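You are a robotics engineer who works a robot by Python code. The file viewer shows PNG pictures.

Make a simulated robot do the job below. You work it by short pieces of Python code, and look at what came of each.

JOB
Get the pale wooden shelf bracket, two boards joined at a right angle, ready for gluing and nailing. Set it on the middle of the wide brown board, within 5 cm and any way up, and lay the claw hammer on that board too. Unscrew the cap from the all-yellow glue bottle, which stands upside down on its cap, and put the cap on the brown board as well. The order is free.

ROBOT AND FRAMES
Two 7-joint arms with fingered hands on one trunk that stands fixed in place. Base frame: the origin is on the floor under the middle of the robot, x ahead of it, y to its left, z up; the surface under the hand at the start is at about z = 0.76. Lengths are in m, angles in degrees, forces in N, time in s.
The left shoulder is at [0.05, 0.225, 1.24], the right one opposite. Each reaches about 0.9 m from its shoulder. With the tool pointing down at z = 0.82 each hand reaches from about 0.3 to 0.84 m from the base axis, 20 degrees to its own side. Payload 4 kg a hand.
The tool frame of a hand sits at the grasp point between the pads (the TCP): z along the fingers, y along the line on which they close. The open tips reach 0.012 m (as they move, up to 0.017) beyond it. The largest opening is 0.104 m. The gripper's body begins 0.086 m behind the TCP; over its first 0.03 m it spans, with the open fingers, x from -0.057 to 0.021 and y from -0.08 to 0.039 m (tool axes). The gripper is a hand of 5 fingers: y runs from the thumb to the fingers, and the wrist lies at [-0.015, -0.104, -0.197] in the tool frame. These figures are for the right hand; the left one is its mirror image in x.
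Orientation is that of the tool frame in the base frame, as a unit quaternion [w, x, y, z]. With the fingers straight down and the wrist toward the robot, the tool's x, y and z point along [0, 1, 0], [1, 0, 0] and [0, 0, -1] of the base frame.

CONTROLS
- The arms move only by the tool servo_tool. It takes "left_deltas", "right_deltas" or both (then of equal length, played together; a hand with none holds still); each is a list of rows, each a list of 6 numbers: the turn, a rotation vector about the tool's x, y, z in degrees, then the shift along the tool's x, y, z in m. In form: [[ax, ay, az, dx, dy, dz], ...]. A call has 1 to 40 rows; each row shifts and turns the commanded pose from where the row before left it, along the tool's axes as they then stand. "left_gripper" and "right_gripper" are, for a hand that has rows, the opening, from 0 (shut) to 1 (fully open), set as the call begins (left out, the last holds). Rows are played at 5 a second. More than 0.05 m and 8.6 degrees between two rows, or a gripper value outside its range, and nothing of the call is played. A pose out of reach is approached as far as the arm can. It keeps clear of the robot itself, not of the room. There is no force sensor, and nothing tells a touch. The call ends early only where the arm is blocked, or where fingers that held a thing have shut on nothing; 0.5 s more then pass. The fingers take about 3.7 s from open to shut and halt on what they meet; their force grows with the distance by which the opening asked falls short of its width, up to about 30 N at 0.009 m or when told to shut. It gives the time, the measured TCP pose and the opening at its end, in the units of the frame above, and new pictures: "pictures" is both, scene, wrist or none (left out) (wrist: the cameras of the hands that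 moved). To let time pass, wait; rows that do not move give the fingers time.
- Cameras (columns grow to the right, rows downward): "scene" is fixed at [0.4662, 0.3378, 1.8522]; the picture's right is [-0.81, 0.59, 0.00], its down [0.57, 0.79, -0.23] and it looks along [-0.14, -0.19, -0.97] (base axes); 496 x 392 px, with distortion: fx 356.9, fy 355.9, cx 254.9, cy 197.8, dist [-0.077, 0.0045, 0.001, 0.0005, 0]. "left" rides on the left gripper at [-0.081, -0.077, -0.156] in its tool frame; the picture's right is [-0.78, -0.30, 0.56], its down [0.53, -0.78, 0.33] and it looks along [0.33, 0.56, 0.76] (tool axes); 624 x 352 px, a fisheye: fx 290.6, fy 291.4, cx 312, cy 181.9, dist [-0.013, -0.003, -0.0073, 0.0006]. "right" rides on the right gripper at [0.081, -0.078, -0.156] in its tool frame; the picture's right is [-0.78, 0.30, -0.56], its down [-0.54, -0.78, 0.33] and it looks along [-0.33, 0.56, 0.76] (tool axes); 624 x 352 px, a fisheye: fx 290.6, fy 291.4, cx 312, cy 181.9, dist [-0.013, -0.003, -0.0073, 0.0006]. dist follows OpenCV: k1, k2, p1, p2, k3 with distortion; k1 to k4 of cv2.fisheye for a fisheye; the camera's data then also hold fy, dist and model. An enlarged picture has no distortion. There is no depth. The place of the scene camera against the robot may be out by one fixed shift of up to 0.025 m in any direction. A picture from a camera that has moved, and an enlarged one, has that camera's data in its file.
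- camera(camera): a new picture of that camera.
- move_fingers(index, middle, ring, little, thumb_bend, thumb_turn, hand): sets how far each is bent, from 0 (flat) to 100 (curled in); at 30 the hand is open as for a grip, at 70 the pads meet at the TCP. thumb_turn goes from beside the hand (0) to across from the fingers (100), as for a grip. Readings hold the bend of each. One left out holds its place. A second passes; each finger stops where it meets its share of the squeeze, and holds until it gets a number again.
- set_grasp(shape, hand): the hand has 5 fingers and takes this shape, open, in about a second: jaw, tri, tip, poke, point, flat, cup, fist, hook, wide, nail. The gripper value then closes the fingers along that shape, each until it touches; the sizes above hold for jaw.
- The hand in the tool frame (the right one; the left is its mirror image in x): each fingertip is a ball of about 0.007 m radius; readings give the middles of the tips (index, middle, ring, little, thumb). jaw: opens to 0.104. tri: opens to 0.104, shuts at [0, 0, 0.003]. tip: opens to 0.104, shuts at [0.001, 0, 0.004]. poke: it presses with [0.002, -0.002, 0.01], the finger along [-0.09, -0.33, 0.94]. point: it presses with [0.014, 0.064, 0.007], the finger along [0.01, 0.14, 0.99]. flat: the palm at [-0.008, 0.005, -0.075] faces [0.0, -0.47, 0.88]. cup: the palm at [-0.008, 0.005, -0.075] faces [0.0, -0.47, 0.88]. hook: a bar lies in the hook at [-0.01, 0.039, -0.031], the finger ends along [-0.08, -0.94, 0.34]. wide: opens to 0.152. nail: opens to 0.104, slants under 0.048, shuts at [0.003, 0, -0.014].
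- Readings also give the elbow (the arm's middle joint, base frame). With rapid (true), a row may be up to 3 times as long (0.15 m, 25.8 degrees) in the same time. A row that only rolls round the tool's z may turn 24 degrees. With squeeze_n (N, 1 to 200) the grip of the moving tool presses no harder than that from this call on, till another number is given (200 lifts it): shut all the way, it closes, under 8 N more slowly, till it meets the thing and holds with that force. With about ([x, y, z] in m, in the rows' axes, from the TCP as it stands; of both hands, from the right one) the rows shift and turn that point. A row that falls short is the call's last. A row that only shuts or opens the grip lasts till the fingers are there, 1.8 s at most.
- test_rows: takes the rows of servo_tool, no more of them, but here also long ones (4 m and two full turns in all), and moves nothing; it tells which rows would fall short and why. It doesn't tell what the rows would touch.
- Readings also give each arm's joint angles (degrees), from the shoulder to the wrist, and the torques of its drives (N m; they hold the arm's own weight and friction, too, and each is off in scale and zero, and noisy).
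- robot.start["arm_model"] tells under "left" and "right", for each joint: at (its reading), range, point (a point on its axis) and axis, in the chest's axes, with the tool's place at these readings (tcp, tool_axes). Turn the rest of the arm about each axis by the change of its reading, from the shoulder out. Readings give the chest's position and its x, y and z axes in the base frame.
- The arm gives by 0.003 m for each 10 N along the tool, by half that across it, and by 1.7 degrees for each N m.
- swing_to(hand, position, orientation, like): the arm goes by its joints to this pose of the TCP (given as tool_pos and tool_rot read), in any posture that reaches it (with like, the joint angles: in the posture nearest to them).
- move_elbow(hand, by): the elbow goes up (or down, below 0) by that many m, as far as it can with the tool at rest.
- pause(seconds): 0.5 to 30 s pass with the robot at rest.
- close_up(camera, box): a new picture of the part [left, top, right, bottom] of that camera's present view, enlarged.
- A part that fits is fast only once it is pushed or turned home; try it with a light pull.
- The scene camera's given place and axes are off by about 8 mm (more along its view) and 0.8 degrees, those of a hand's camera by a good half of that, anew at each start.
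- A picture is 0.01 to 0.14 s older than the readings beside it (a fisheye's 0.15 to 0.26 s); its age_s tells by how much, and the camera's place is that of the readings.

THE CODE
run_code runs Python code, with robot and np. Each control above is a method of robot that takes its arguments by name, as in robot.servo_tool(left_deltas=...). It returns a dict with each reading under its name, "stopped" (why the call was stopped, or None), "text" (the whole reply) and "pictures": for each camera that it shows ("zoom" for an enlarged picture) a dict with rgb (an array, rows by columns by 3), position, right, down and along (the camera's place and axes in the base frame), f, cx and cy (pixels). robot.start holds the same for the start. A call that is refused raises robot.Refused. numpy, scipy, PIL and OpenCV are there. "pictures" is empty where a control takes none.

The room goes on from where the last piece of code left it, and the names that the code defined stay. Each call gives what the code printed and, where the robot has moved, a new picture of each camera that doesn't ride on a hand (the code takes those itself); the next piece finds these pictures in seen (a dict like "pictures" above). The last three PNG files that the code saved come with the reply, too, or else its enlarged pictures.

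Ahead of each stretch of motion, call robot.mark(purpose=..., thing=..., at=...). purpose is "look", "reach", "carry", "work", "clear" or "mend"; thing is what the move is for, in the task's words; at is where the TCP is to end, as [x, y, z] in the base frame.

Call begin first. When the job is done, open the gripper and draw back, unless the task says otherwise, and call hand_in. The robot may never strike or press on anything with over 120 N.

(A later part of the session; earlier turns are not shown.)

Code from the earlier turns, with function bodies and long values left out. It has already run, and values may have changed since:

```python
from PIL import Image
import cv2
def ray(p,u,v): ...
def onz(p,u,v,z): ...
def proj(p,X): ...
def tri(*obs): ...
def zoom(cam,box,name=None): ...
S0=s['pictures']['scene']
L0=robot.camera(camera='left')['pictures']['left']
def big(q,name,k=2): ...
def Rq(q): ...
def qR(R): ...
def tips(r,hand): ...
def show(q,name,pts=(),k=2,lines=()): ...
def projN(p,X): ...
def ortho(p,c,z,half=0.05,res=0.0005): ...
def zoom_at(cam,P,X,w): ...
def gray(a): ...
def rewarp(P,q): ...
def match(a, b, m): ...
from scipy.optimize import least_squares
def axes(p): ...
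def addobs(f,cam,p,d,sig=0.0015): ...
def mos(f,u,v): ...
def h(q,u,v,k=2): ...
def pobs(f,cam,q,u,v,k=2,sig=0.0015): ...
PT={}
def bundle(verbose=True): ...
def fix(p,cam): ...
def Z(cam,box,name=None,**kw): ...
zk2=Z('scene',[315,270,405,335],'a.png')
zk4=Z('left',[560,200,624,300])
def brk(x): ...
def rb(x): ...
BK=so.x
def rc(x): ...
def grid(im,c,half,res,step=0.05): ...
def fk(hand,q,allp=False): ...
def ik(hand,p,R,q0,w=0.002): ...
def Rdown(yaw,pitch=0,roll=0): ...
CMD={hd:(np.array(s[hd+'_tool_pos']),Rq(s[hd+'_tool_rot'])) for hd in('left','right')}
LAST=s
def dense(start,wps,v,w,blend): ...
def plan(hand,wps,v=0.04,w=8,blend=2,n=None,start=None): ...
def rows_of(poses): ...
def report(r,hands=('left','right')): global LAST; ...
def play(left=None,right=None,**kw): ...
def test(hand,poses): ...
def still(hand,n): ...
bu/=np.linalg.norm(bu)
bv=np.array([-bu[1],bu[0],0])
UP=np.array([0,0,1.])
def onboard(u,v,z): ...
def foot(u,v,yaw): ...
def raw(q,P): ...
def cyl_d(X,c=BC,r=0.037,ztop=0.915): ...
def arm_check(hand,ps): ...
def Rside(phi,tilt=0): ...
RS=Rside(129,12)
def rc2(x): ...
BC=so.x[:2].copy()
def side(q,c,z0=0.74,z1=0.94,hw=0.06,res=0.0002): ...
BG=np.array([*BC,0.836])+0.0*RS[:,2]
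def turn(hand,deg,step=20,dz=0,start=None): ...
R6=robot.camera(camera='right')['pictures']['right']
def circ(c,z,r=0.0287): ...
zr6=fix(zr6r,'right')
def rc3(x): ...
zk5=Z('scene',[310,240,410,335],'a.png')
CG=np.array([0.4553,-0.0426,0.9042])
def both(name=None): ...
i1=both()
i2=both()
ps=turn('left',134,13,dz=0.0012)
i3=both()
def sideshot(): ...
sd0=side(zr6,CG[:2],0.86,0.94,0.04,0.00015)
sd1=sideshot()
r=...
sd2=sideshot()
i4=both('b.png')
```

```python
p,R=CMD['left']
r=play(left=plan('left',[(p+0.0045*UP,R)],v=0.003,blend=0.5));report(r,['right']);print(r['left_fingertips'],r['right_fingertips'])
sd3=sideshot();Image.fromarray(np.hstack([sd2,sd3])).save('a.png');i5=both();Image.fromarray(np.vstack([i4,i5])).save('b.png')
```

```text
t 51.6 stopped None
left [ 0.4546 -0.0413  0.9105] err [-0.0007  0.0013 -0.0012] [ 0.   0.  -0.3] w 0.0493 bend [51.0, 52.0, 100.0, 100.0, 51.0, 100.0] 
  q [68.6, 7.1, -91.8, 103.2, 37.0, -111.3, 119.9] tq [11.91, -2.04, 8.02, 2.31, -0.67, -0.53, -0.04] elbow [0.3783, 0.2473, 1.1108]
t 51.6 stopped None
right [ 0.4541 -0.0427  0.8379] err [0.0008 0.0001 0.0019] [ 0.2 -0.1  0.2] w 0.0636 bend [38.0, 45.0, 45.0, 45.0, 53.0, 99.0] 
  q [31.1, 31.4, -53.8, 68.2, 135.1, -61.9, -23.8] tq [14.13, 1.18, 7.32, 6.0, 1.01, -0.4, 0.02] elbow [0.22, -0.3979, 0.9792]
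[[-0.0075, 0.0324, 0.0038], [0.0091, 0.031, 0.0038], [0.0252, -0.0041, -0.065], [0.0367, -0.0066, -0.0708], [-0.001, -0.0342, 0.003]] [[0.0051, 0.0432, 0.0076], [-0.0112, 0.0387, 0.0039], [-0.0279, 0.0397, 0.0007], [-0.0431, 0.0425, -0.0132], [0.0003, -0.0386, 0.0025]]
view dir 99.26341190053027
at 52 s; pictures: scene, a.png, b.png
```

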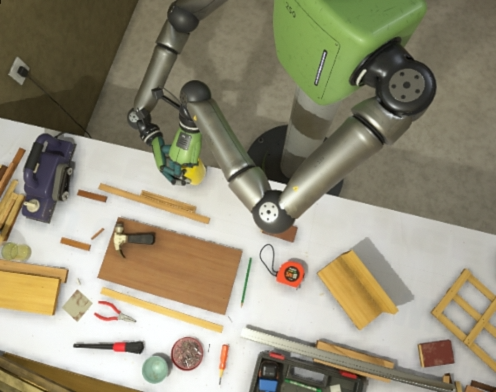

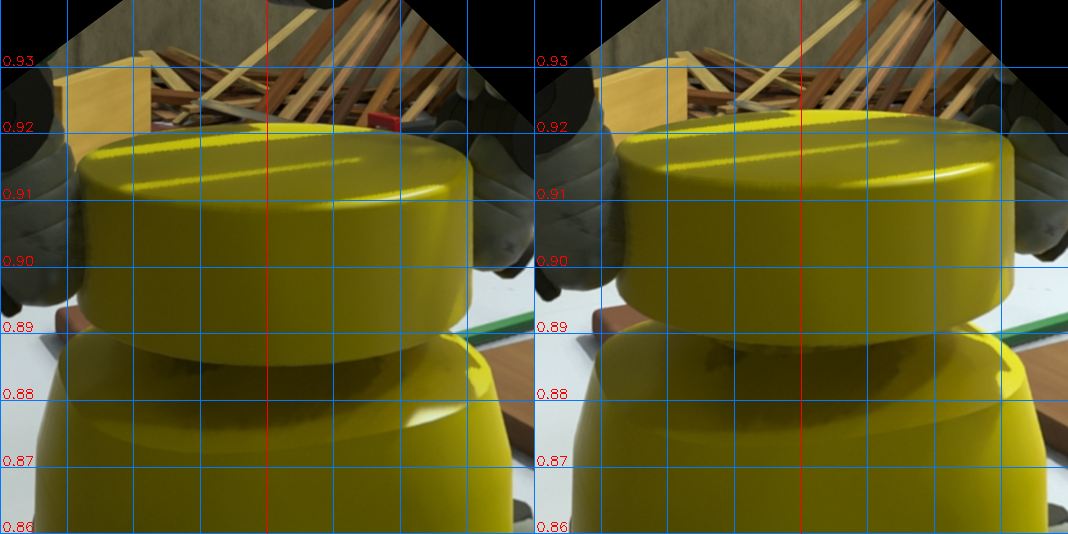

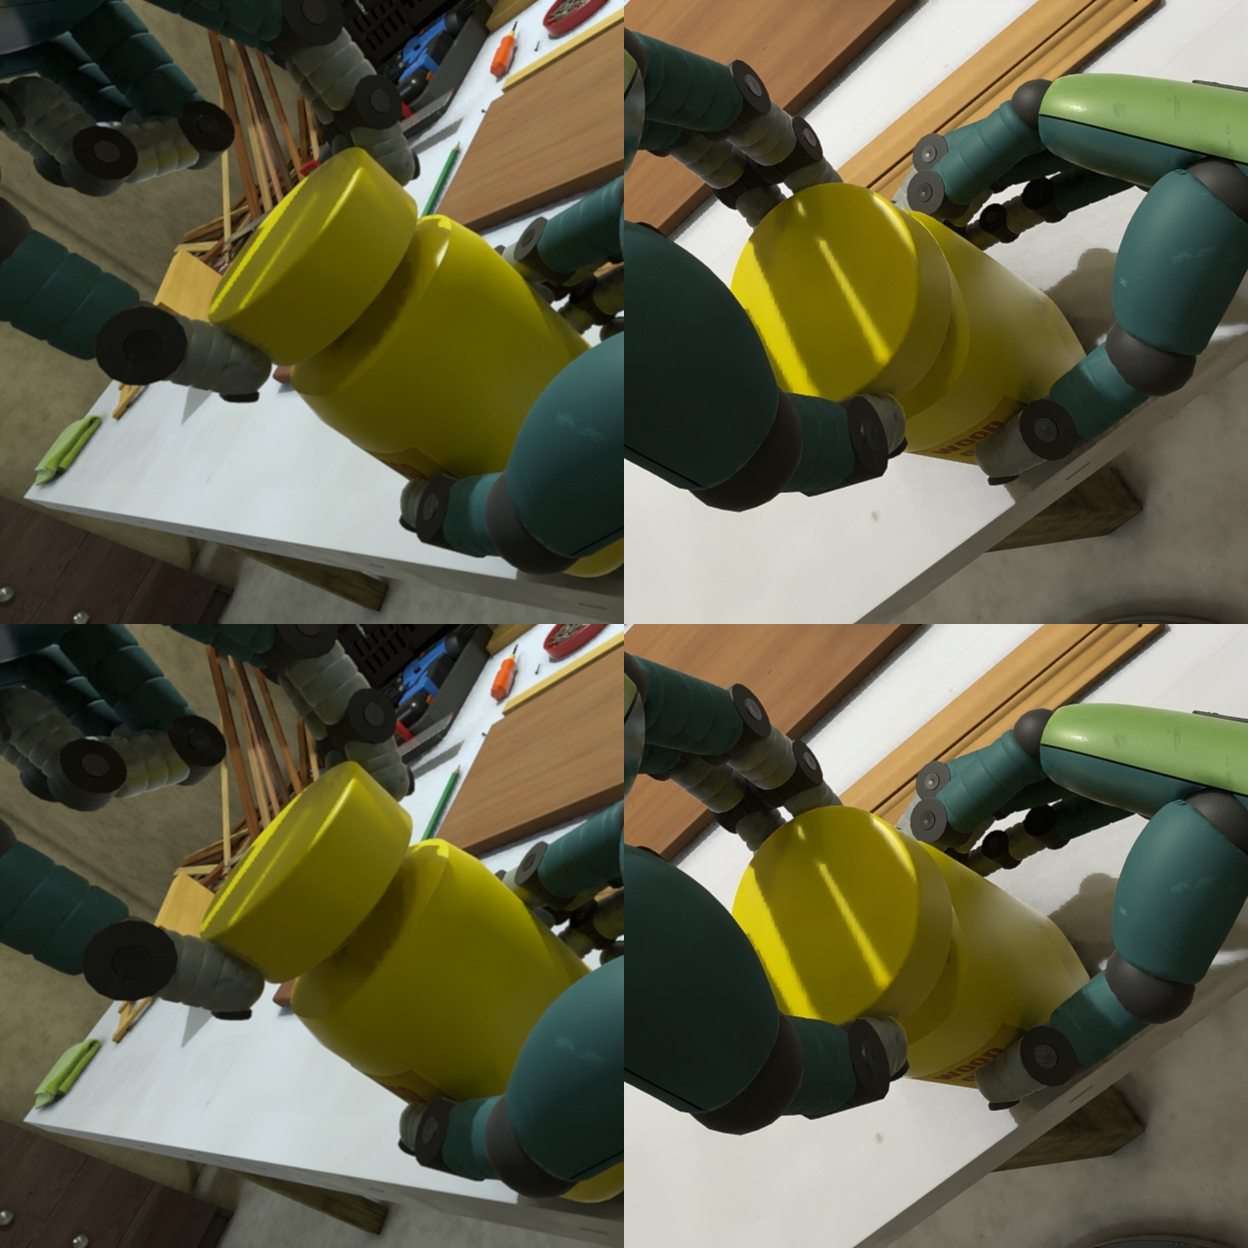

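```python
Bc=np.mean([PT[k] for k in 'ABCD'],0);print(Bc,PT['hspeck'])
CP=onboard(-0.156,-0.048,Bc[2]+0.0138);RC=Rdown(10)
robot.mark(purpose='carry',thing='cap of the glue bottle',at=CP.tolist())
p,R=CMD['left']
r=play(left=plan('left',[(p+0.03*UP,R)],v=0.011,blend=1));report(r,['right'])
i6=both('a.png')
ok=r['stopped'] is None and r['left_grip_width']>0.044 and abs(r['right_tool_pos'][2]-0.838)<0.003
if ok:
    ps=plan('left',[(p+[0.02,0.06,0.045],Rdown(25)),(CP+0.07*UP,RC),(CP+0.016*UP,RC)]);print(len(ps))
    r=play(left=ps)
    L7=robot.camera(camera='left')['pictures']['left'];show(fix(L7,'left'),'b.png',[PT[k] for k in 'ABCD'],lines=[circ(CP,Bc[2])])
    q=Z('right',[200,60,360,200],'c.png',lines=[circ(CP,Bc[2])])
```

```text
[0.6767 0.148  0.7746] [ 0.6145 -0.1534  0.7625]
t 52.7 stopped None
left [ 0.454  -0.043   0.9409] err [-0.0013 -0.0004 -0.0008] [ 0.1  0.1 -0.3] w 0.0484 bend [51.0, 52.0, 100.0, 100.0, 51.0, 100.0] 
  q [76.5, 6.7, -94.5, 105.1, 45.7, -110.4, 124.0] tq [12.37, -1.1, 7.97, 1.68, -0.62, -0.68, -0.04] elbow [0.3911, 0.2465, 1.1543]
t 52.7 stopped None
right [ 0.4541 -0.0426  0.8379] err [0.0008 0.0002 0.0019] [ 0.2 -0.1  0.2] w 0.0635 bend [38.0, 45.0, 45.0, 45.0, 53.0, 99.0] 
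  q [31.0, 31.4, -53.8, 68.3, 135.1, -61.9, -23.8] tq [14.45, 1.73, 7.28, 5.35, 0.99, -0.45, 0.09] elbow [0.22, -0.3979, 0.9792]
13
t 55.5 stopped None
left [0.5391 0.2372 0.8028] err [-0.0022 -0.0019 -0.0016] [0.2 0.1 0.1] w 0.0488 bend [51.0, 52.0, 100.0, 100.0, 53.0, 100.0] 
  q [72.2, 49.5, -108.6, 103.5, 26.7, -57.3, 93.2] tq [11.28, 2.55, 7.69, 1.94, -0.78, -0.24, 0.01] elbow [0.2829, 0.4809, 1.1592]
at 56 s; pictures: scene, a.png, b.png, c.png
```

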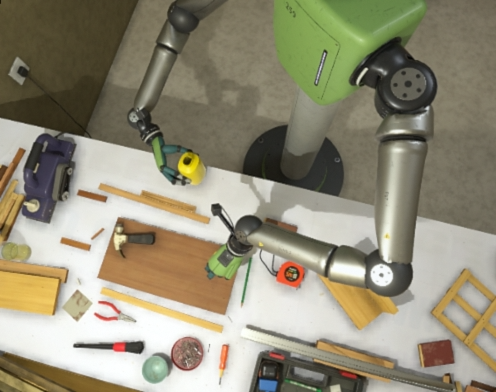

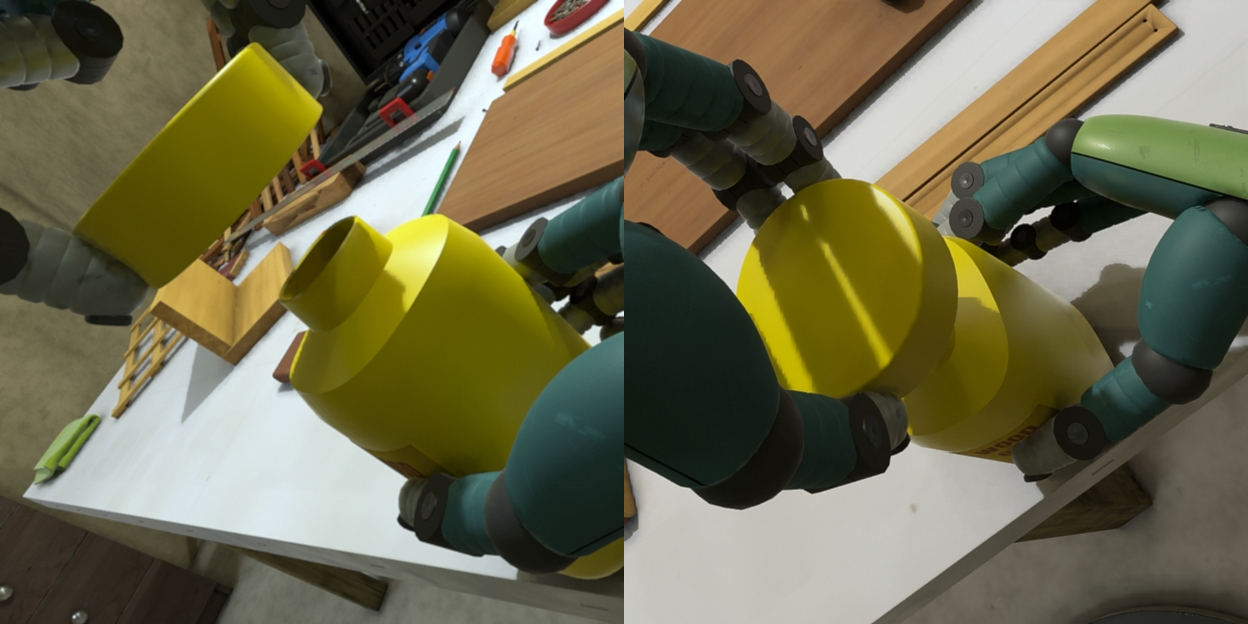

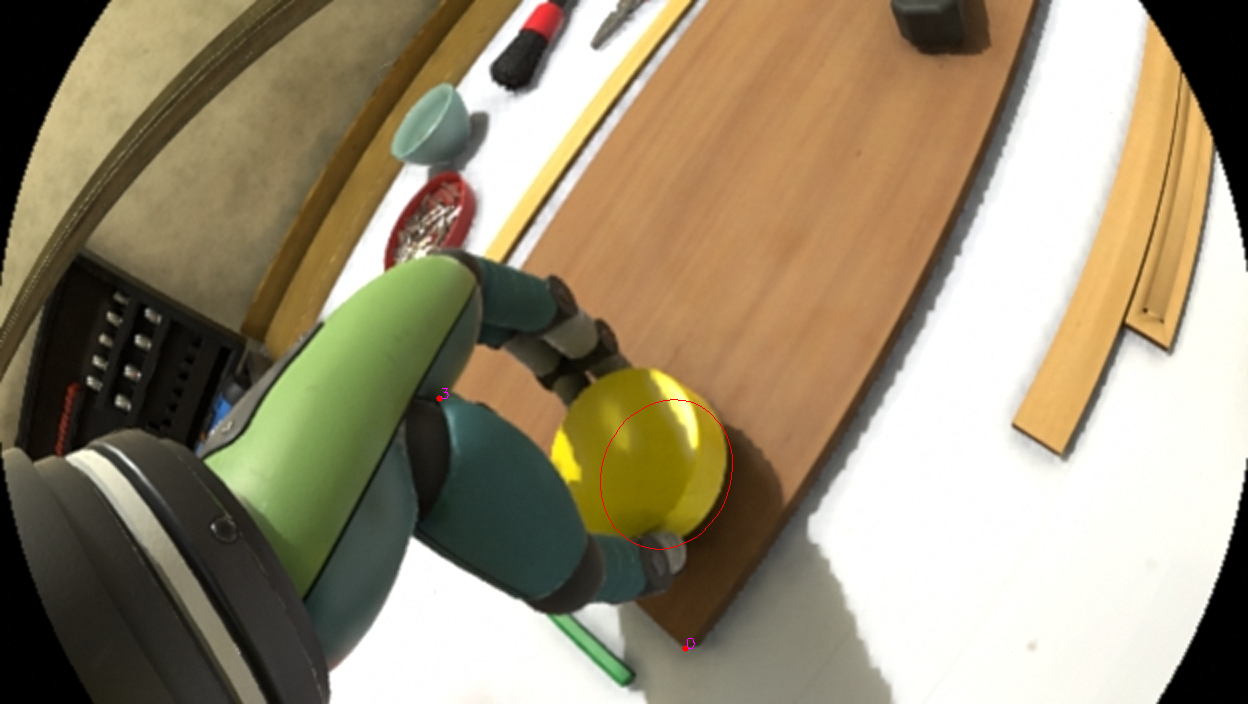

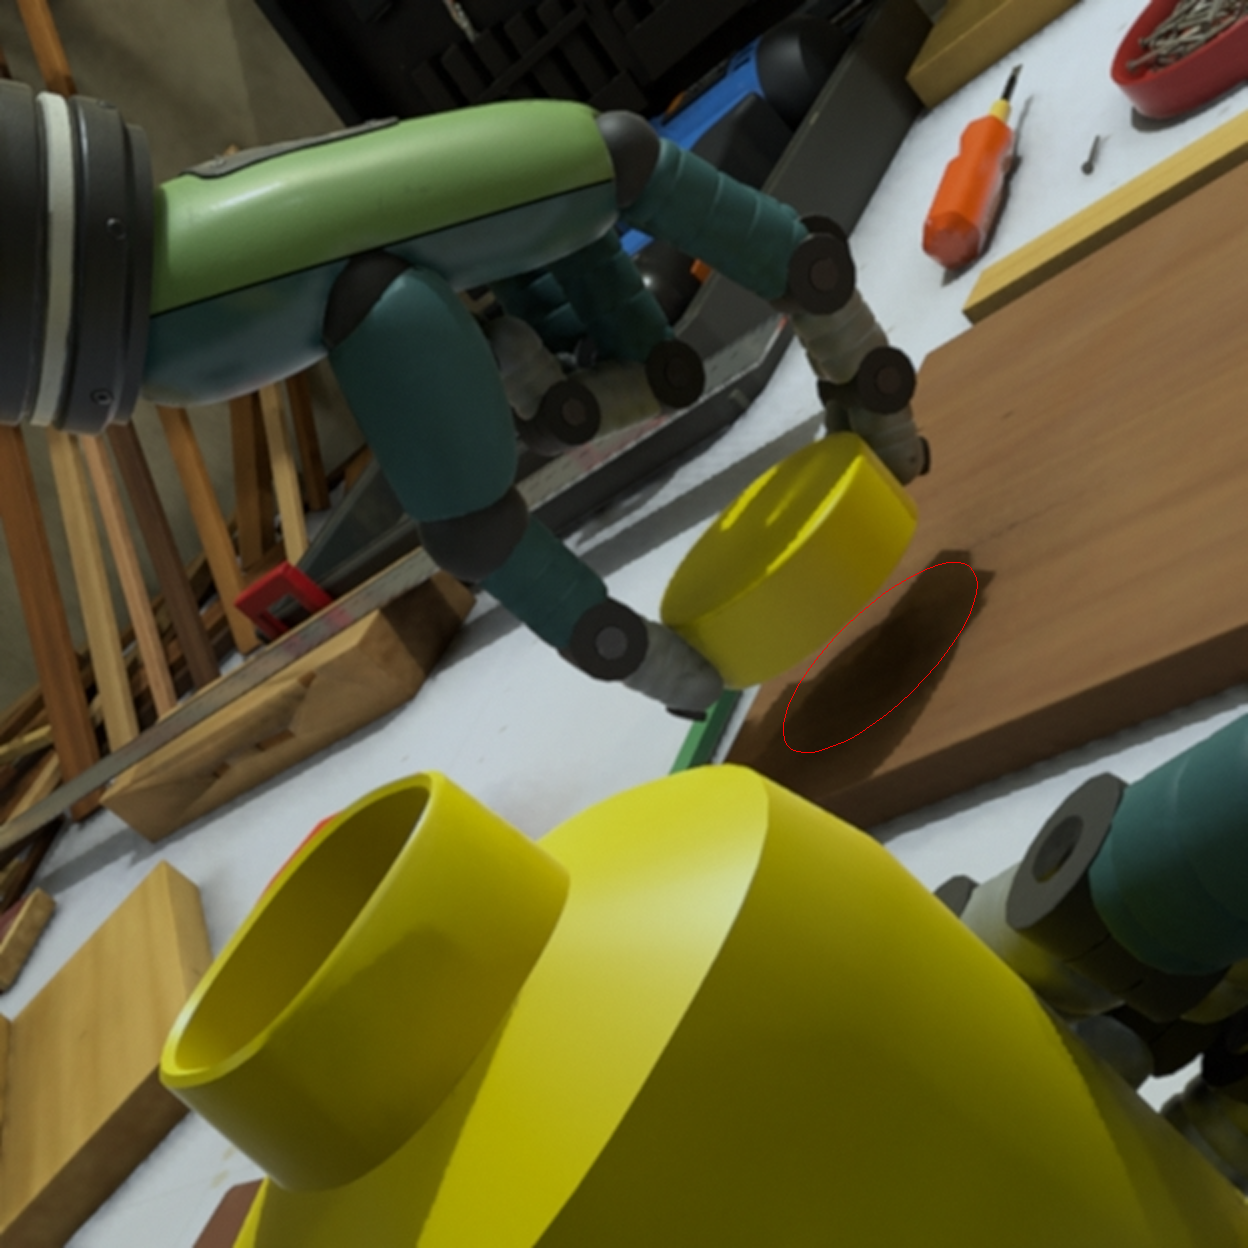

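```python
CP=CP+[0.002,0.001,0];CP[2]=0.7872
psL=plan('left',[(CP,RC)],v=0.009,blend=1)
psR=plan('right',[(BG-0.001*UP,RS)],n=len(psL)-1)
r=play(left=psL,right=psR)
Z('right',[200,60,360,200],'a.png')
robot.mark(purpose='clear',thing='cap and glue bottle',at=(CP+0.06*UP).tolist())
r=play(left=still('left',1),right=still('right',1),left_gripper=0.78,right_gripper=1.0)
Z('right',[150,60,420,330],'b.png');print(r['right_fingertips'])
ZT=0.761
zk2=fix(raw(zk2,S0),'scene');zk4=fix(raw(zk4,L0),'left')
def rb2(x):
    x0,y0,a,L,W,H,t=x;P=brk(x)
    ob=[(P(W,L/2,t),(494,729)),(P(t,L/2,t),(680,582)),(P(t,L/2,H),(771,605)),(P(0,L/2,H),(810,573)),(P(W,-L/2,t),(147,263)),(P(t,-L/2,t),(330,123)),(P(t,-L/2,H),(385,109)),(P(0,-L/2,H),(424,80))]
    return np.concatenate([projN(zk5,X)*2-.5-uv for X,uv in ob]+[rb(x)[8:]*0.5])
so=least_squares(rb2,BK);BK=so.x;print(BK,np.degrees(BK[2]),so.fun.round(1))
```

```text
t 56.5 stopped None
left [0.5442 0.2387 0.7865] err [ 0.0009 -0.0014 -0.0007] [ 0.1 -0.1  0.1] w 0.0488 bend [51.0, 52.0, 100.0, 100.0, 53.0, 100.0] 
  q [70.3, 48.3, -108.4, 100.7, 25.3, -55.7, 93.7] tq [11.14, 3.14, 7.46, 1.91, -0.82, -0.16, 0.01] elbow [0.28, 0.4719, 1.1497]
right [ 0.4538 -0.0424  0.8375] err [0.0005 0.0004 0.0025] [ 0.2 -0.   0.3] w 0.0636 bend [38.0, 45.0, 45.0, 45.0, 53.0, 100.0] 
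  q [31.0, 31.3, -53.8, 68.2, 135.1, -61.9, -23.9] tq [12.5, 1.88, 6.0, 4.24, 0.07, 0.11, -0.08] elbow [0.2139, -0.3927, 0.9837]
t 58.2 stopped None
left [0.5442 0.239  0.7866] err [ 0.0009 -0.0011 -0.0006] [ 0.1 -0.1  0.1] w 0.0827 bend [39.0, 39.0, 95.0, 97.0, 38.0, 99.0] 
  q [70.3, 48.3, -108.4, 100.7, 25.3, -55.7, 93.7] tq [11.08, 2.99, 7.33, 1.68, -0.75, -0.16, -0.02] elbow [0.279, 0.4759, 1.1501]
right [ 0.4534 -0.0434  0.8354] err [ 0.0001 -0.0006  0.0004] [-0.1 -0.   0.1] w 0.1034 bend [30.0, 30.0, 30.0, 30.0, 30.0, 97.0] 
  q [31.0, 31.2, -53.8, 67.8, 135.0, -62.0, -24.0] tq [14.82, 1.32, 7.65, 5.73, 1.09, -0.36, -0.02] elbow [0.22, -0.3925, 0.9826]
[[0.0061, 0.058, 0.0033], [-0.0107, 0.0589, 0.004], [-0.0267, 0.0603, -0.0005], [-0.0428, 0.0573, -0.0189], [-0.0001, -0.0598, 0.0018]]
[ 0.2278  0.5334 -0.0001  0.2049  0.1054  0.1024  0.017 ] -0.00536352314359159 [ 1.4  1.4  0.5 -1.3 -1.  -0.1 -1.9  0.9 -1.   1.6 -1.6  2.  -0.2  0.8
 -1.7  1.  -1.3  2.2 -0.1  1.2  0.8  2.4  0.   2.2  1.1  1.1 -0.4  2.4]
at 58 s; pictures: scene, a.png, b.png
```

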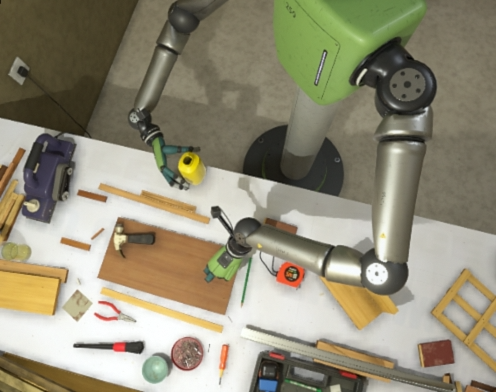

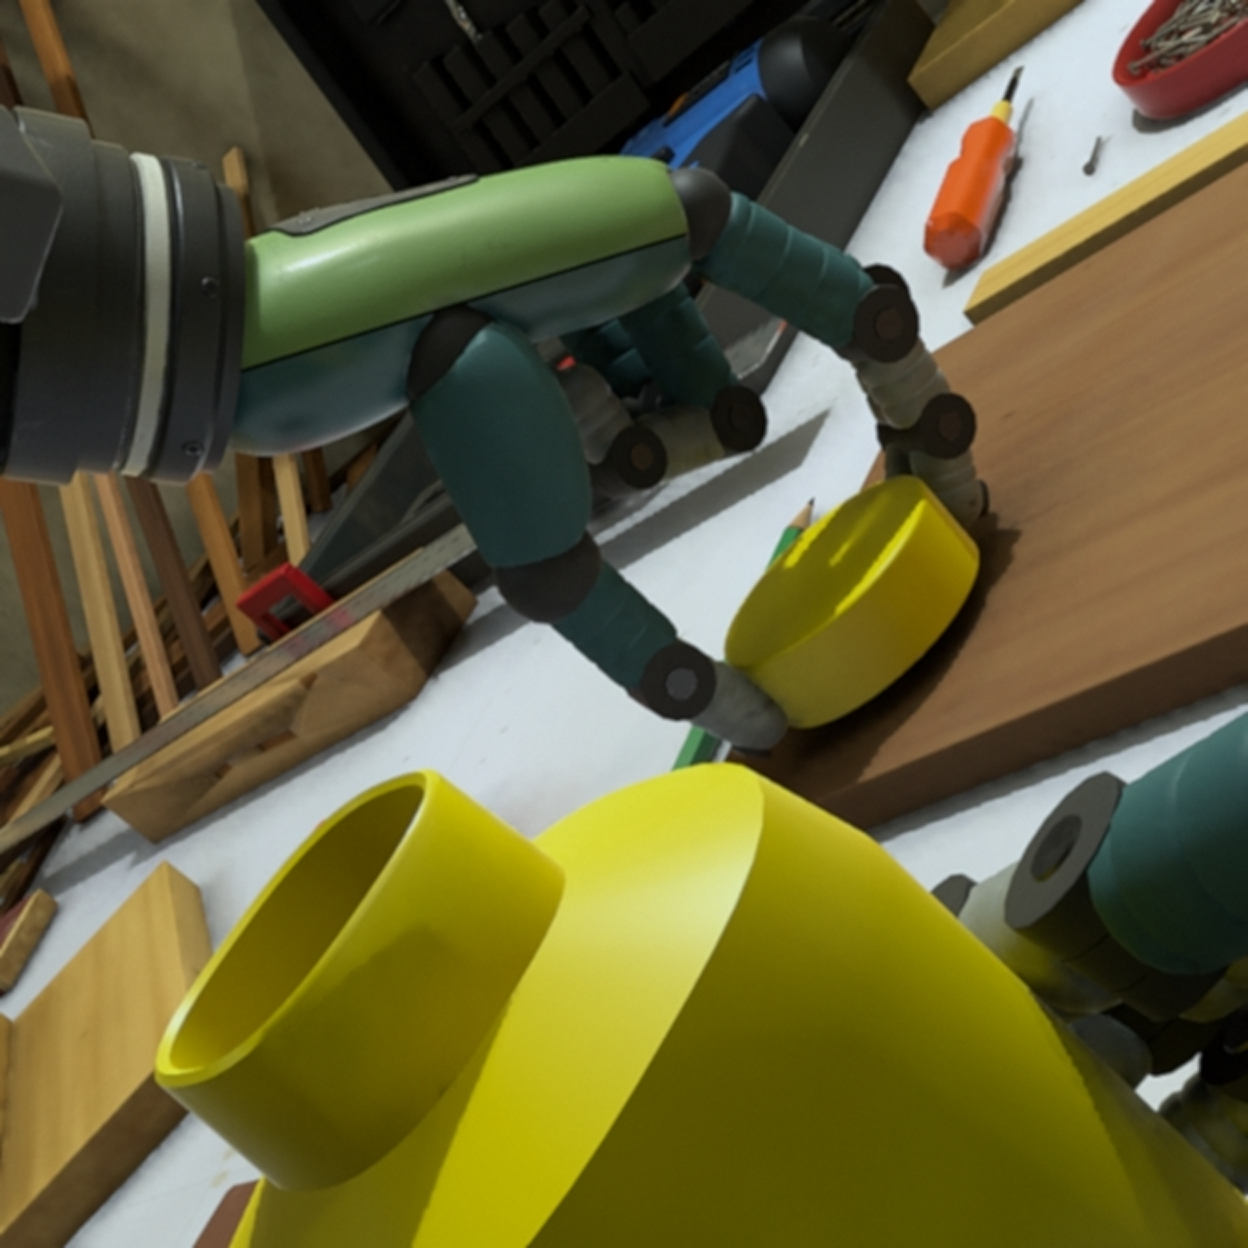

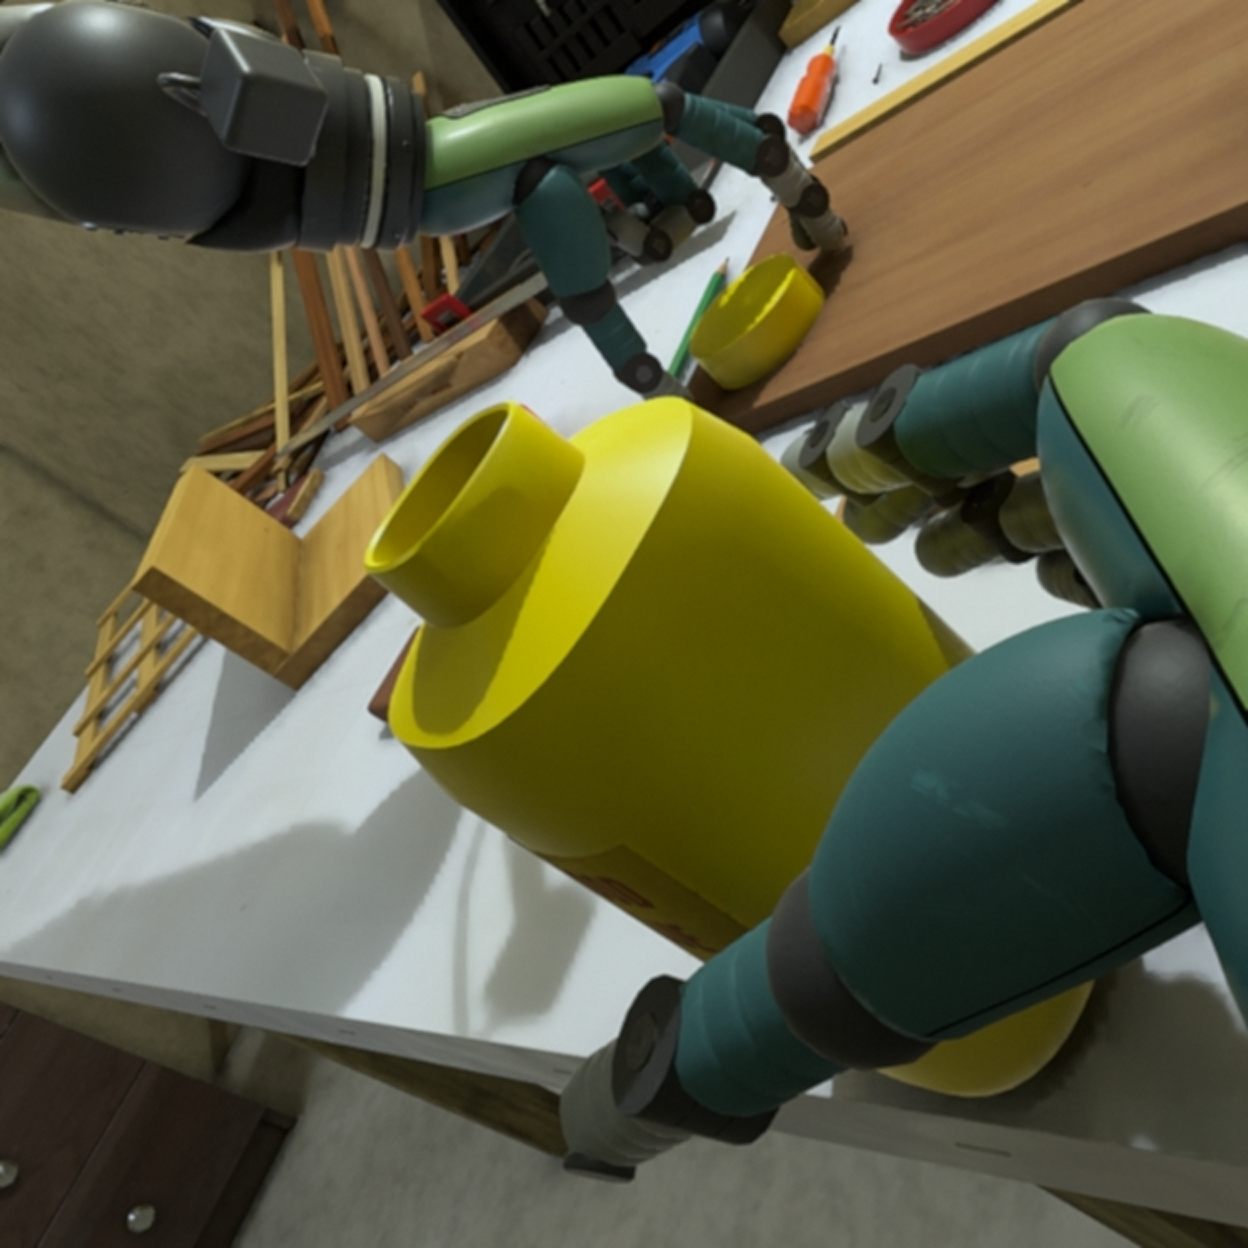

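```python
KG=np.array([0.2363,0.530,0.842]);RK=Rdown(0)
yb=np.degrees(np.arctan2(bv[1],bv[0]));print(yb,np.degrees(np.arctan2(*(PT['C']+PT['D']-PT['A']-PT['B'])[[1,0]])))
KP=onboard(-0.008+0.003,0.025-0.0442,0.842+0.012);RKP=Rdown(yb)
p,R=CMD['left']
ps1=plan('left',[(p+0.05*UP,R)],v=0.025,blend=1)
ps2=plan('left',[(np.array([0.40,0.39,0.91]),Rdown(5)),(KG+0.065*UP,RK),(KG+0.05*UP,RK)],start=ps1[-1])
print(len(ps1),len(ps2));test('left',ps1+ps2[1:]+[(KG,RK),(KG+0.09*UP,RK),(KP+0.08*UP,RKP),(KP,RKP)])
q=np.array(LAST['left_joint angles'])
for pp,RR in ps2[::2]+[(KG,RK),(KG+0.09*UP,RK)]:
    q,e=ik('left',pp,RR,q);print(pp,q.round(0),round(e,3),fk('left',q,True)[2][3])
```

```text
38.962620437793106 39.02052893843665
4 15
every row is in reach
left fingertips at the last pose, as now bent (base frame): [[0.701, 0.161, 0.85], [0.69, 0.174, 0.85], [0.637, 0.153, 0.909], [0.629, 0.162, 0.917], [0.62, 0.108, 0.851]]
[0.5433 0.2401 0.8372] [  76.   51. -107.  106.   31.  -59.   90.] 0.0 [0.2736 0.4868 1.1751]
[0.5202 0.2643 0.8489] [  77.   58. -108.  112.   30.  -58.   88.] 0.0 [0.2461 0.5102 1.1856]
[0.4705 0.3162 0.8742] [  79.   71. -109.  121.   30.  -55.   82.] 0.0 [0.1744 0.551  1.2071]
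[0.4208 0.3682 0.8993] [  80.   87. -109.  128.   33.  -49.   71.] 0.0 [0.0868 0.5735 1.2259]
[0.3663 0.4188 0.9094] [  77.  101. -107.  131.   38.  -40.   58.] 0.001 [-0.0018  0.572   1.2445]
[0.3083 0.4684 0.9083] [  69.  114. -104.  130.   46.  -27.   43.] 0.001 [-0.0686  0.5531  1.2784]
[0.2525 0.5161 0.9047] [ 50. 121. -98. 125.  51.  -8.  36.] 0.001 [-0.0784  0.5349  1.3427]
[0.2363 0.53   0.892 ] [  48.  121. -101.  122.   50.   -3.   35.] 0.0 [-0.0764  0.5347  1.3457]
[0.2363 0.53   0.842 ] [  66.  117. -118.  118.   43.   -6.   35.] 0.001 [-0.0855  0.5451  1.2882]
[0.2363 0.53   0.932 ] [  69.  129. -104.  125.   88.  -21.   -8.] 0.004 [-0.144   0.5096  1.3079]
at 58 s; pictures: scene
```

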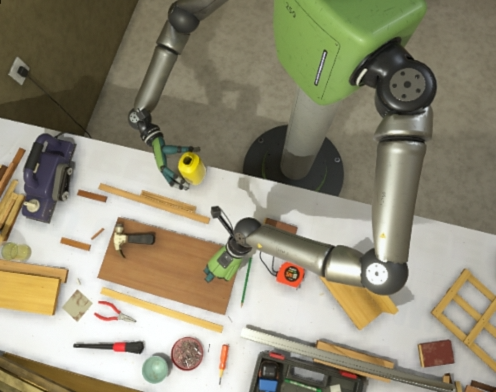

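```python
psL=plan('left',[(p+0.065*UP,R),(np.array([0.40,0.39,0.915]),Rdown(5)),(KG+0.072*UP,RK),(KG+0.052*UP,RK)],v=0.036)
psR=plan('right',[(BG-0.09*RS[:,2],RS),(BG-0.14*RS[:,2]+0.02*UP,RS)],v=0.028);psR+=[psR[-1]]*(len(psL)-len(psR))
print(len(psL),[ (a[0]-p).round(3) for a in psL[:4]])
robot.mark(purpose='reach',thing='shelf bracket',at=KG.tolist())
r=play(left=psL,right=psR)
r=robot.set_grasp(shape='jaw',hand='left');report(r,['left'])
def brk_lines(P):
    x0,y0,a,L,W,H,t=BK;prof=[(0,0),(W,0),(W,t),(t,t),(t,H),(0,H),(0,0)]
    seg=lambda a,b:[a+(b-a)*k for k in np.linspace(0,1,10)]
    return [sum([seg(P(w,l,z),P(w2,l,z2)) for (w,z),(w2,z2) in zip(prof[:-1],prof[1:])],[]) for l in(-L/2,L/2)]+[seg(P(w,-L/2,z),P(w,L/2,z)) for w,z in prof[:-1]]
L8=robot.camera(camera='left')['pictures']['left'];show(fix(L8,'left'),'a.png',tips(r,'left'),lines=brk_lines(brk(BK)))
q=Z('scene',[300,225,440,345],'b.png',pts=tips(r,'left'))
```

```text
18 [array([0., 0., 0.]), array([-0.   , -0.   ,  0.008]), array([-0.   ,  0.   ,  0.033]), array([-0.007,  0.007,  0.06 ])]
t 62.1 stopped None
left [0.235  0.5307 0.8957] err [-0.0013  0.0007  0.0017] [ 0.2 -0.2  0.2] w 0.0828 bend [39.0, 39.0, 95.0, 96.0, 38.0, 99.0] 
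  q [54.8, 122.7, -103.9, 122.9, 71.0, -6.1, 11.5] tq [-2.55, 10.36, 5.57, 0.83, -0.07, 0.7, 0.01] elbow [-0.0932, 0.5304, 1.3346]
right [ 0.5394 -0.1488  0.8859] err [-0.0001  0.0004  0.0008] [0.  0.  0.2] w 0.1034 bend [30.0, 30.0, 30.0, 30.0, 30.0, 97.0] 
  q [43.7, 30.5, -49.7, 45.8, 136.3, -81.8, -24.6] tq [18.83, 1.86, 7.4, 4.58, 1.24, -0.4, -0.03] elbow [0.2737, -0.3888, 1.0246]
t 63.0 stopped None
left [0.235  0.5304 0.8956] err [-0.0013  0.0004  0.0016] [ 0.2 -0.1  0.2] w 0.0975 bend [31.0, 30.0, 36.0, 40.0, 34.0, 98.0] 
  q [54.8, 122.6, -103.9, 122.9, 71.0, -6.2, 11.6] tq [-3.1, 10.66, 5.89, 0.85, 0.02, 0.94, -0.04] elbow [-0.0912, 0.529, 1.3353]
at 63 s; pictures: scene, a.png, b.png
```

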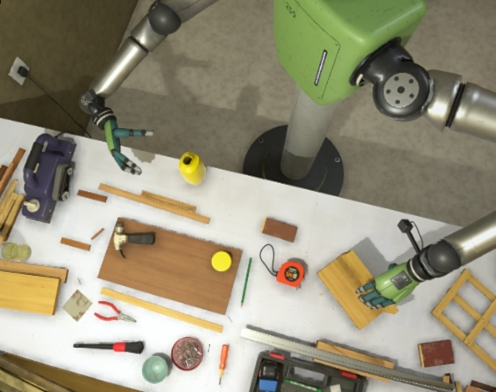

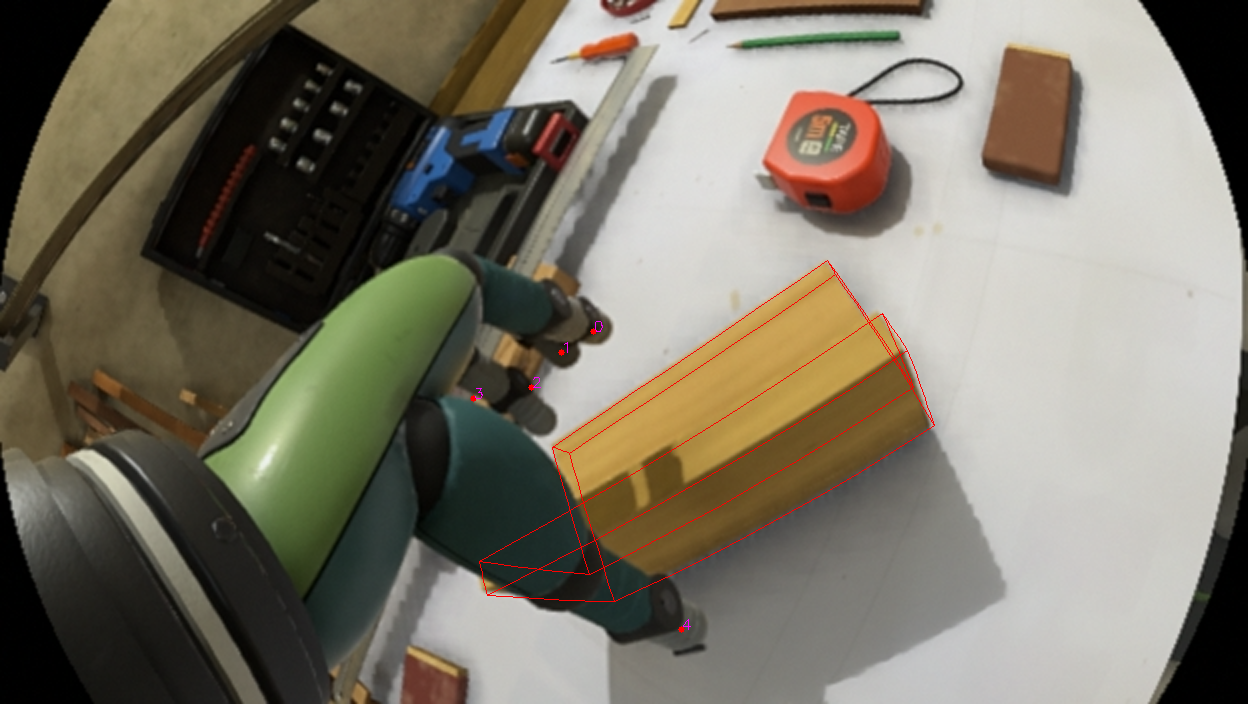

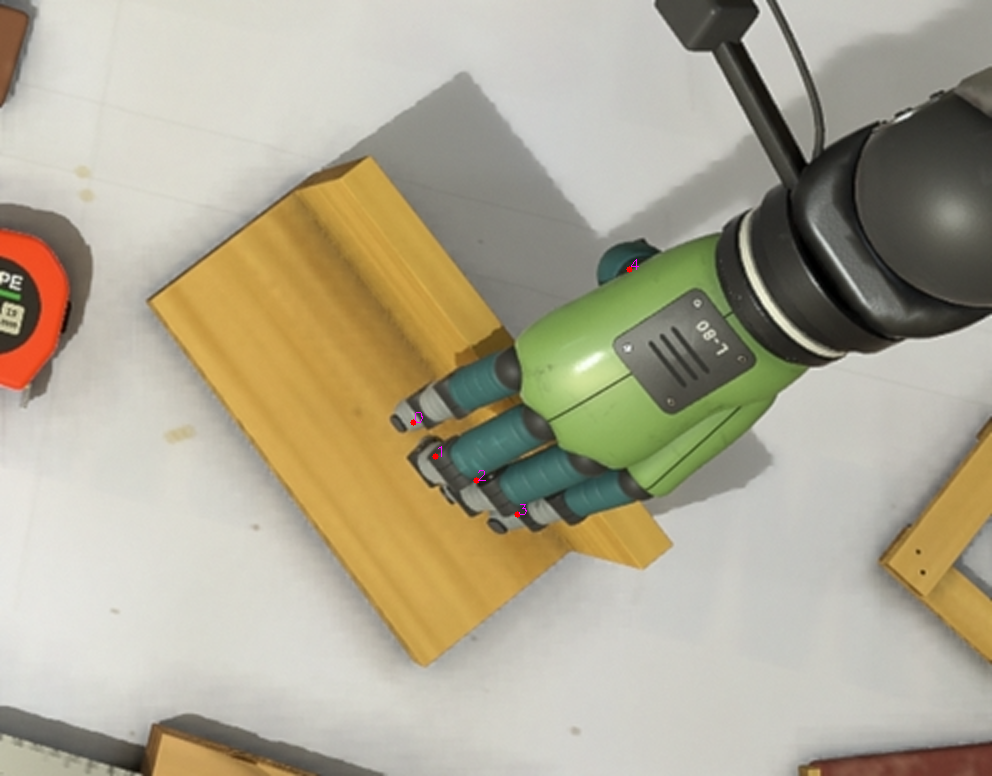

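```python
r=play(left=plan('left',[(KG,RK)],v=0.016,blend=1.5),left_gripper=0.45,squeeze_n=200)
r=play(left=still('left',1),left_gripper=0.0);print(r['left_fingertips'])
TG=(np.array(r['left_tool_pos']),Rq(r['left_tool_rot']))
def held():
    p=np.array(LAST['left_tool_pos']);R=Rq(LAST['left_tool_rot']);P=brk(BK)
    return lambda w,l,z:p+R@TG[1].T@(P(w,l,z)-TG[0])
L9=robot.camera(camera='left')['pictures']['left'];show(fix(L9,'left'),'a.png',tips(r,'left'),lines=brk_lines(held()))
R9=robot.camera(camera='right')['pictures']['right'];show(fix(zoom_at('right',R9,KG,45),'right'),'b.png')
q=Z('scene',[90,205,250,325]);zbo=q
def boardview(q,z,res=0.0004):
    U,V=np.meshgrid(np.arange(-0.24,0.24,res),np.arange(0.13,-0.13,-res))
    X=Bc+U[...,None]*bu+V[...,None]*bv;X[...,2]=z;uv=projN(q,X).astype(np.float32)
    im=cv2.remap(q['rgb'],uv[...,0],uv[...,1],cv2.INTER_CUBIC)
    for u in np.arange(-0.2,0.21,0.05):
        a=int(round((u+0.24)/res));cv2.line(im,(a,0),(a,im.shape[0]),(0,120,255),1);cv2.putText(im,'%.2f'%u,(a+2,12),0,0.45,(255,0,0),1)
    for v in np.arange(-0.1,0.11,0.05):
        a=int(round((0.13-v)/res));cv2.line(im,(0,a),(im.shape[1],a),(0,120,255),1);cv2.putText(im,'%.2f'%v,(2,a-2),0,0.45,(255,0,0),1)
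    return im
Image.fromarray(boardview(q,0.787)).save('c.png')
```

```text
t 66.9 stopped None
left [0.2361 0.5301 0.8438] err [-0.0002  0.0001  0.0018] [ 0.2 -0.1  0.2] w 0.047 bend [52.0, 52.0, 52.0, 50.0, 53.0, 100.0] 
  q [73.1, 119.0, -121.4, 117.9, 57.8, -9.0, 17.7] tq [-3.45, 5.38, 6.49, 1.55, 0.12, 0.84, -0.04] elbow [-0.1026, 0.5377, 1.2748]
t 69.0 stopped None
left [0.2363 0.5296 0.844 ] err [ 0.     -0.0004  0.002 ] [ 0.2  0.  -0.2] w 0.0091 bend [66.0, 66.0, 67.0, 69.0, 64.0, 100.0] 
  q [72.8, 118.9, -121.2, 117.9, 57.9, -8.8, 17.6] tq [-3.3, 5.36, 6.4, 1.16, 0.17, 0.85, 0.01] elbow [-0.0985, 0.5414, 1.2769]
[[-0.0059, 0.0121, 0.0039], [0.0098, 0.0118, 0.004], [0.0274, 0.0121, -0.0012], [0.0431, 0.01, -0.0116], [-0.0007, -0.0142, 0.002]]
at 69 s; pictures: scene, a.png, b.png, c.png
```

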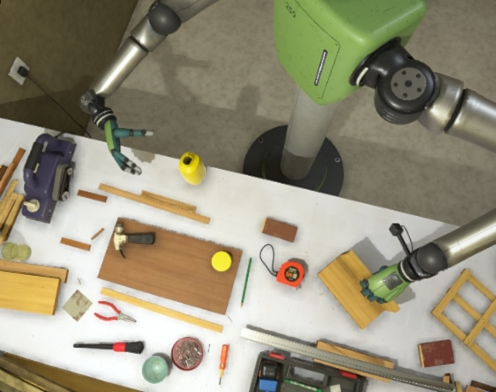

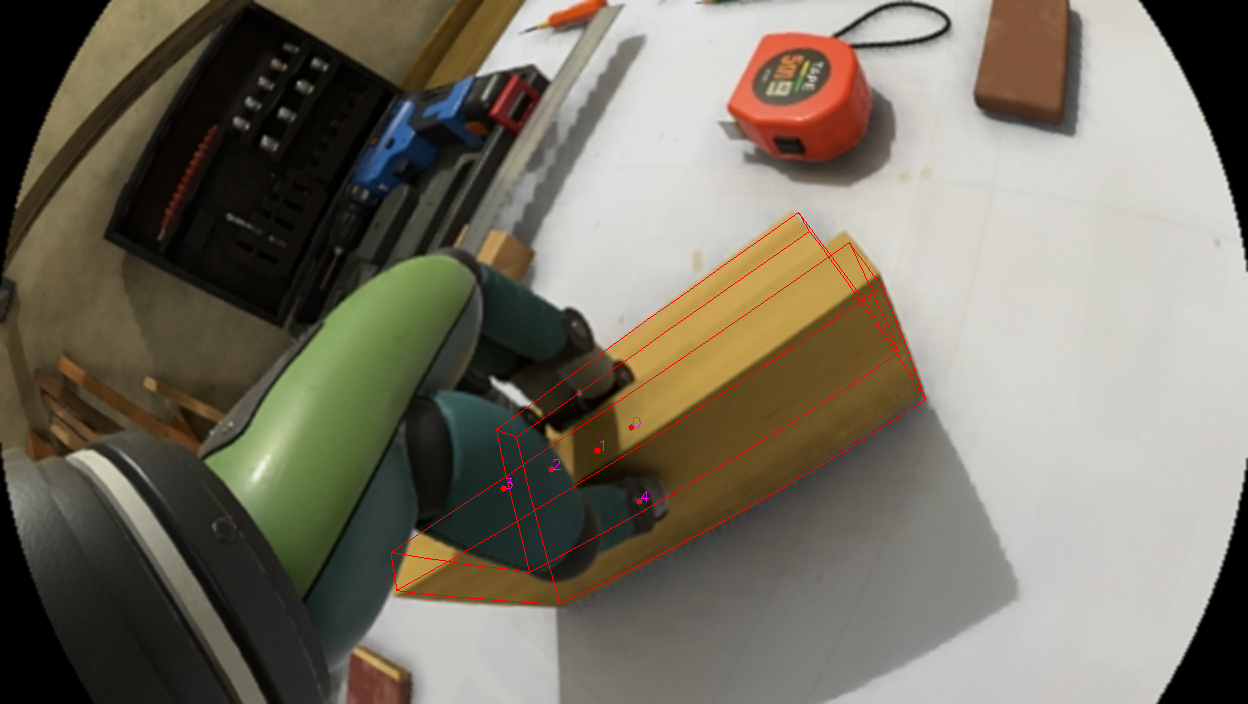

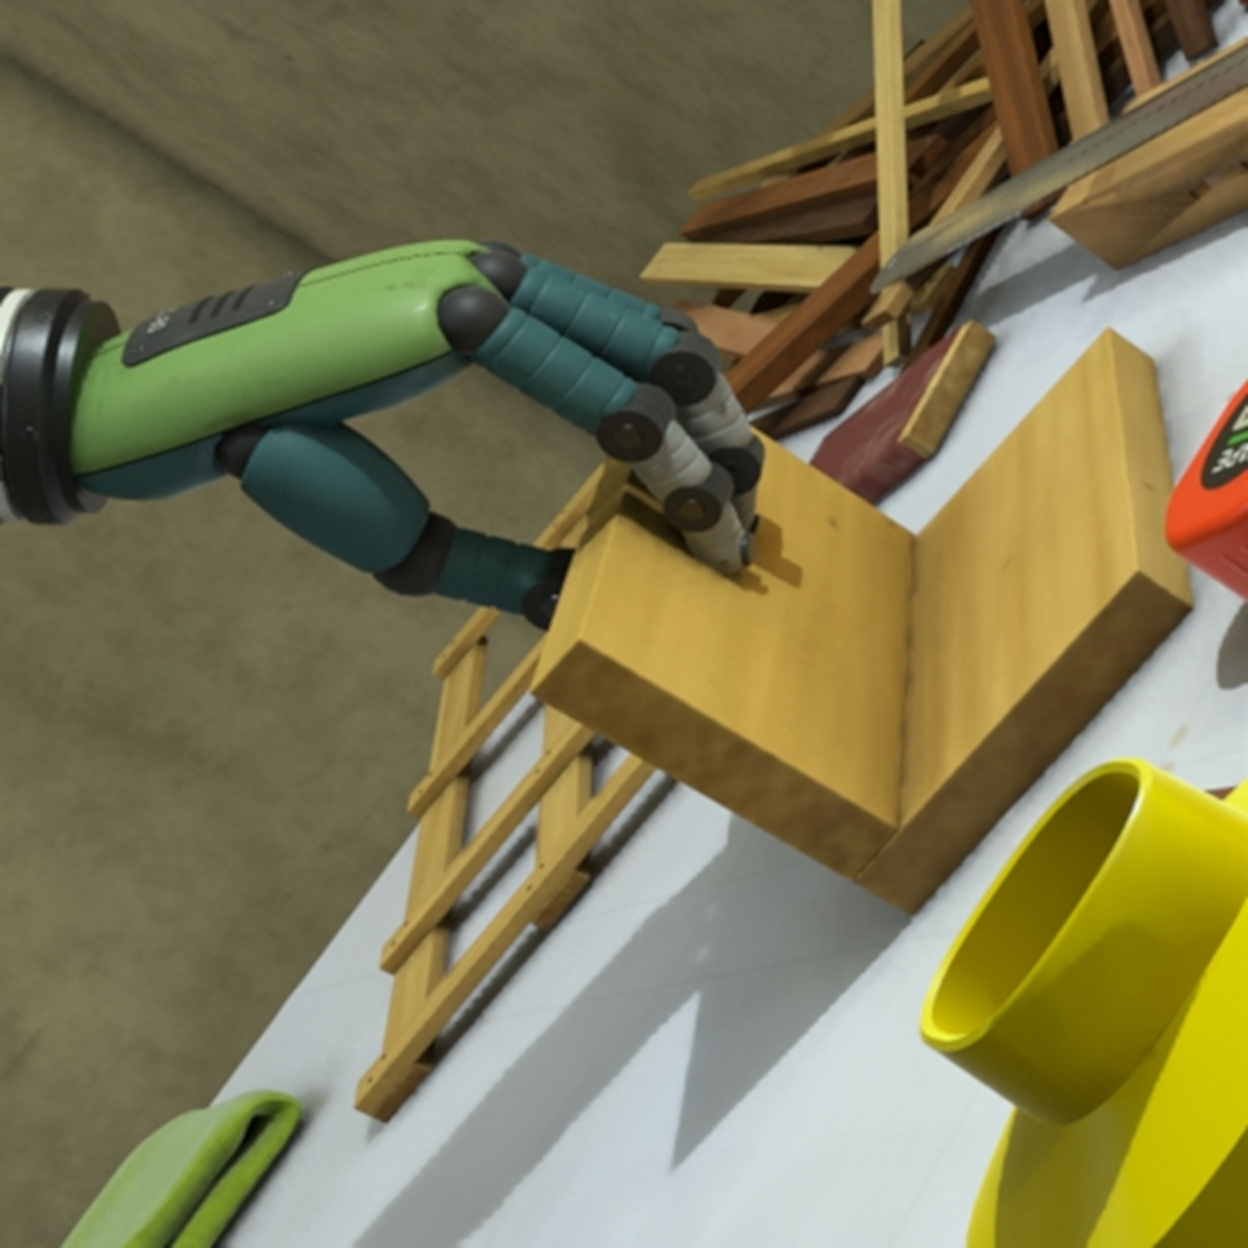

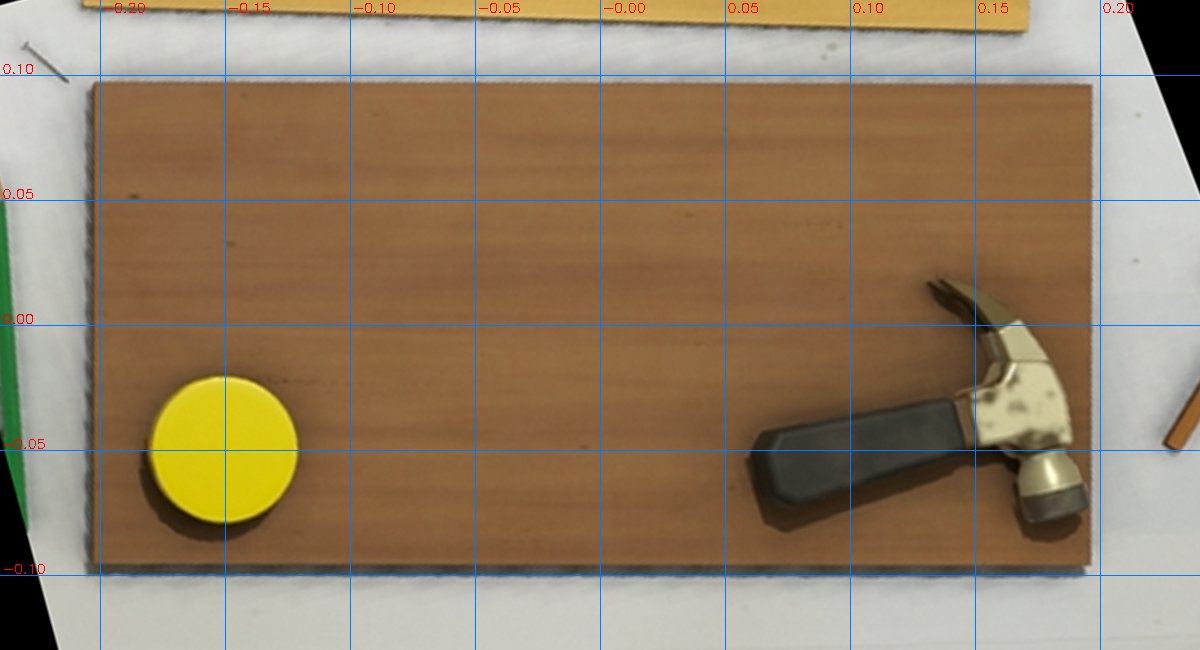

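```python
KP=onboard(-0.003+0.0036,0.025-0.0442,0.842+0.013)
robot.mark(purpose='carry',thing='shelf bracket',at=KP.tolist())
r=play(left=plan('left',[(KG+0.055*UP,RK)],v=0.016,blend=2));print(r['left_fingertips'])
L10=robot.camera(camera='left')['pictures']['left'];show(fix(L10,'left'),'a.png',lines=brk_lines(held()))
show(fix(zoom_at('right',R9,KG+0.03*UP,45),'right'),'b.png',lines=brk_lines(held()))
```

```text
t 70.5 stopped None
left [0.2366 0.5292 0.8986] err [ 0.0003 -0.0008  0.0016] [0.2 0.1 0.2] w 0.0088 bend [65.0, 66.0, 68.0, 70.0, 64.0, 100.0] 
  q [54.2, 122.8, -103.0, 123.2, 72.0, -6.5, 11.0] tq [-2.18, 11.18, 7.21, 0.82, 0.06, 1.43, -0.02] elbow [-0.093, 0.5307, 1.3363]
[[-0.0073, 0.0122, 0.0043], [0.0114, 0.0116, 0.0035], [0.0269, 0.011, -0.0011], [0.0404, 0.009, -0.012], [-0.0022, -0.0139, 0.0034]]
at 71 s; pictures: scene, a.png, b.png
```

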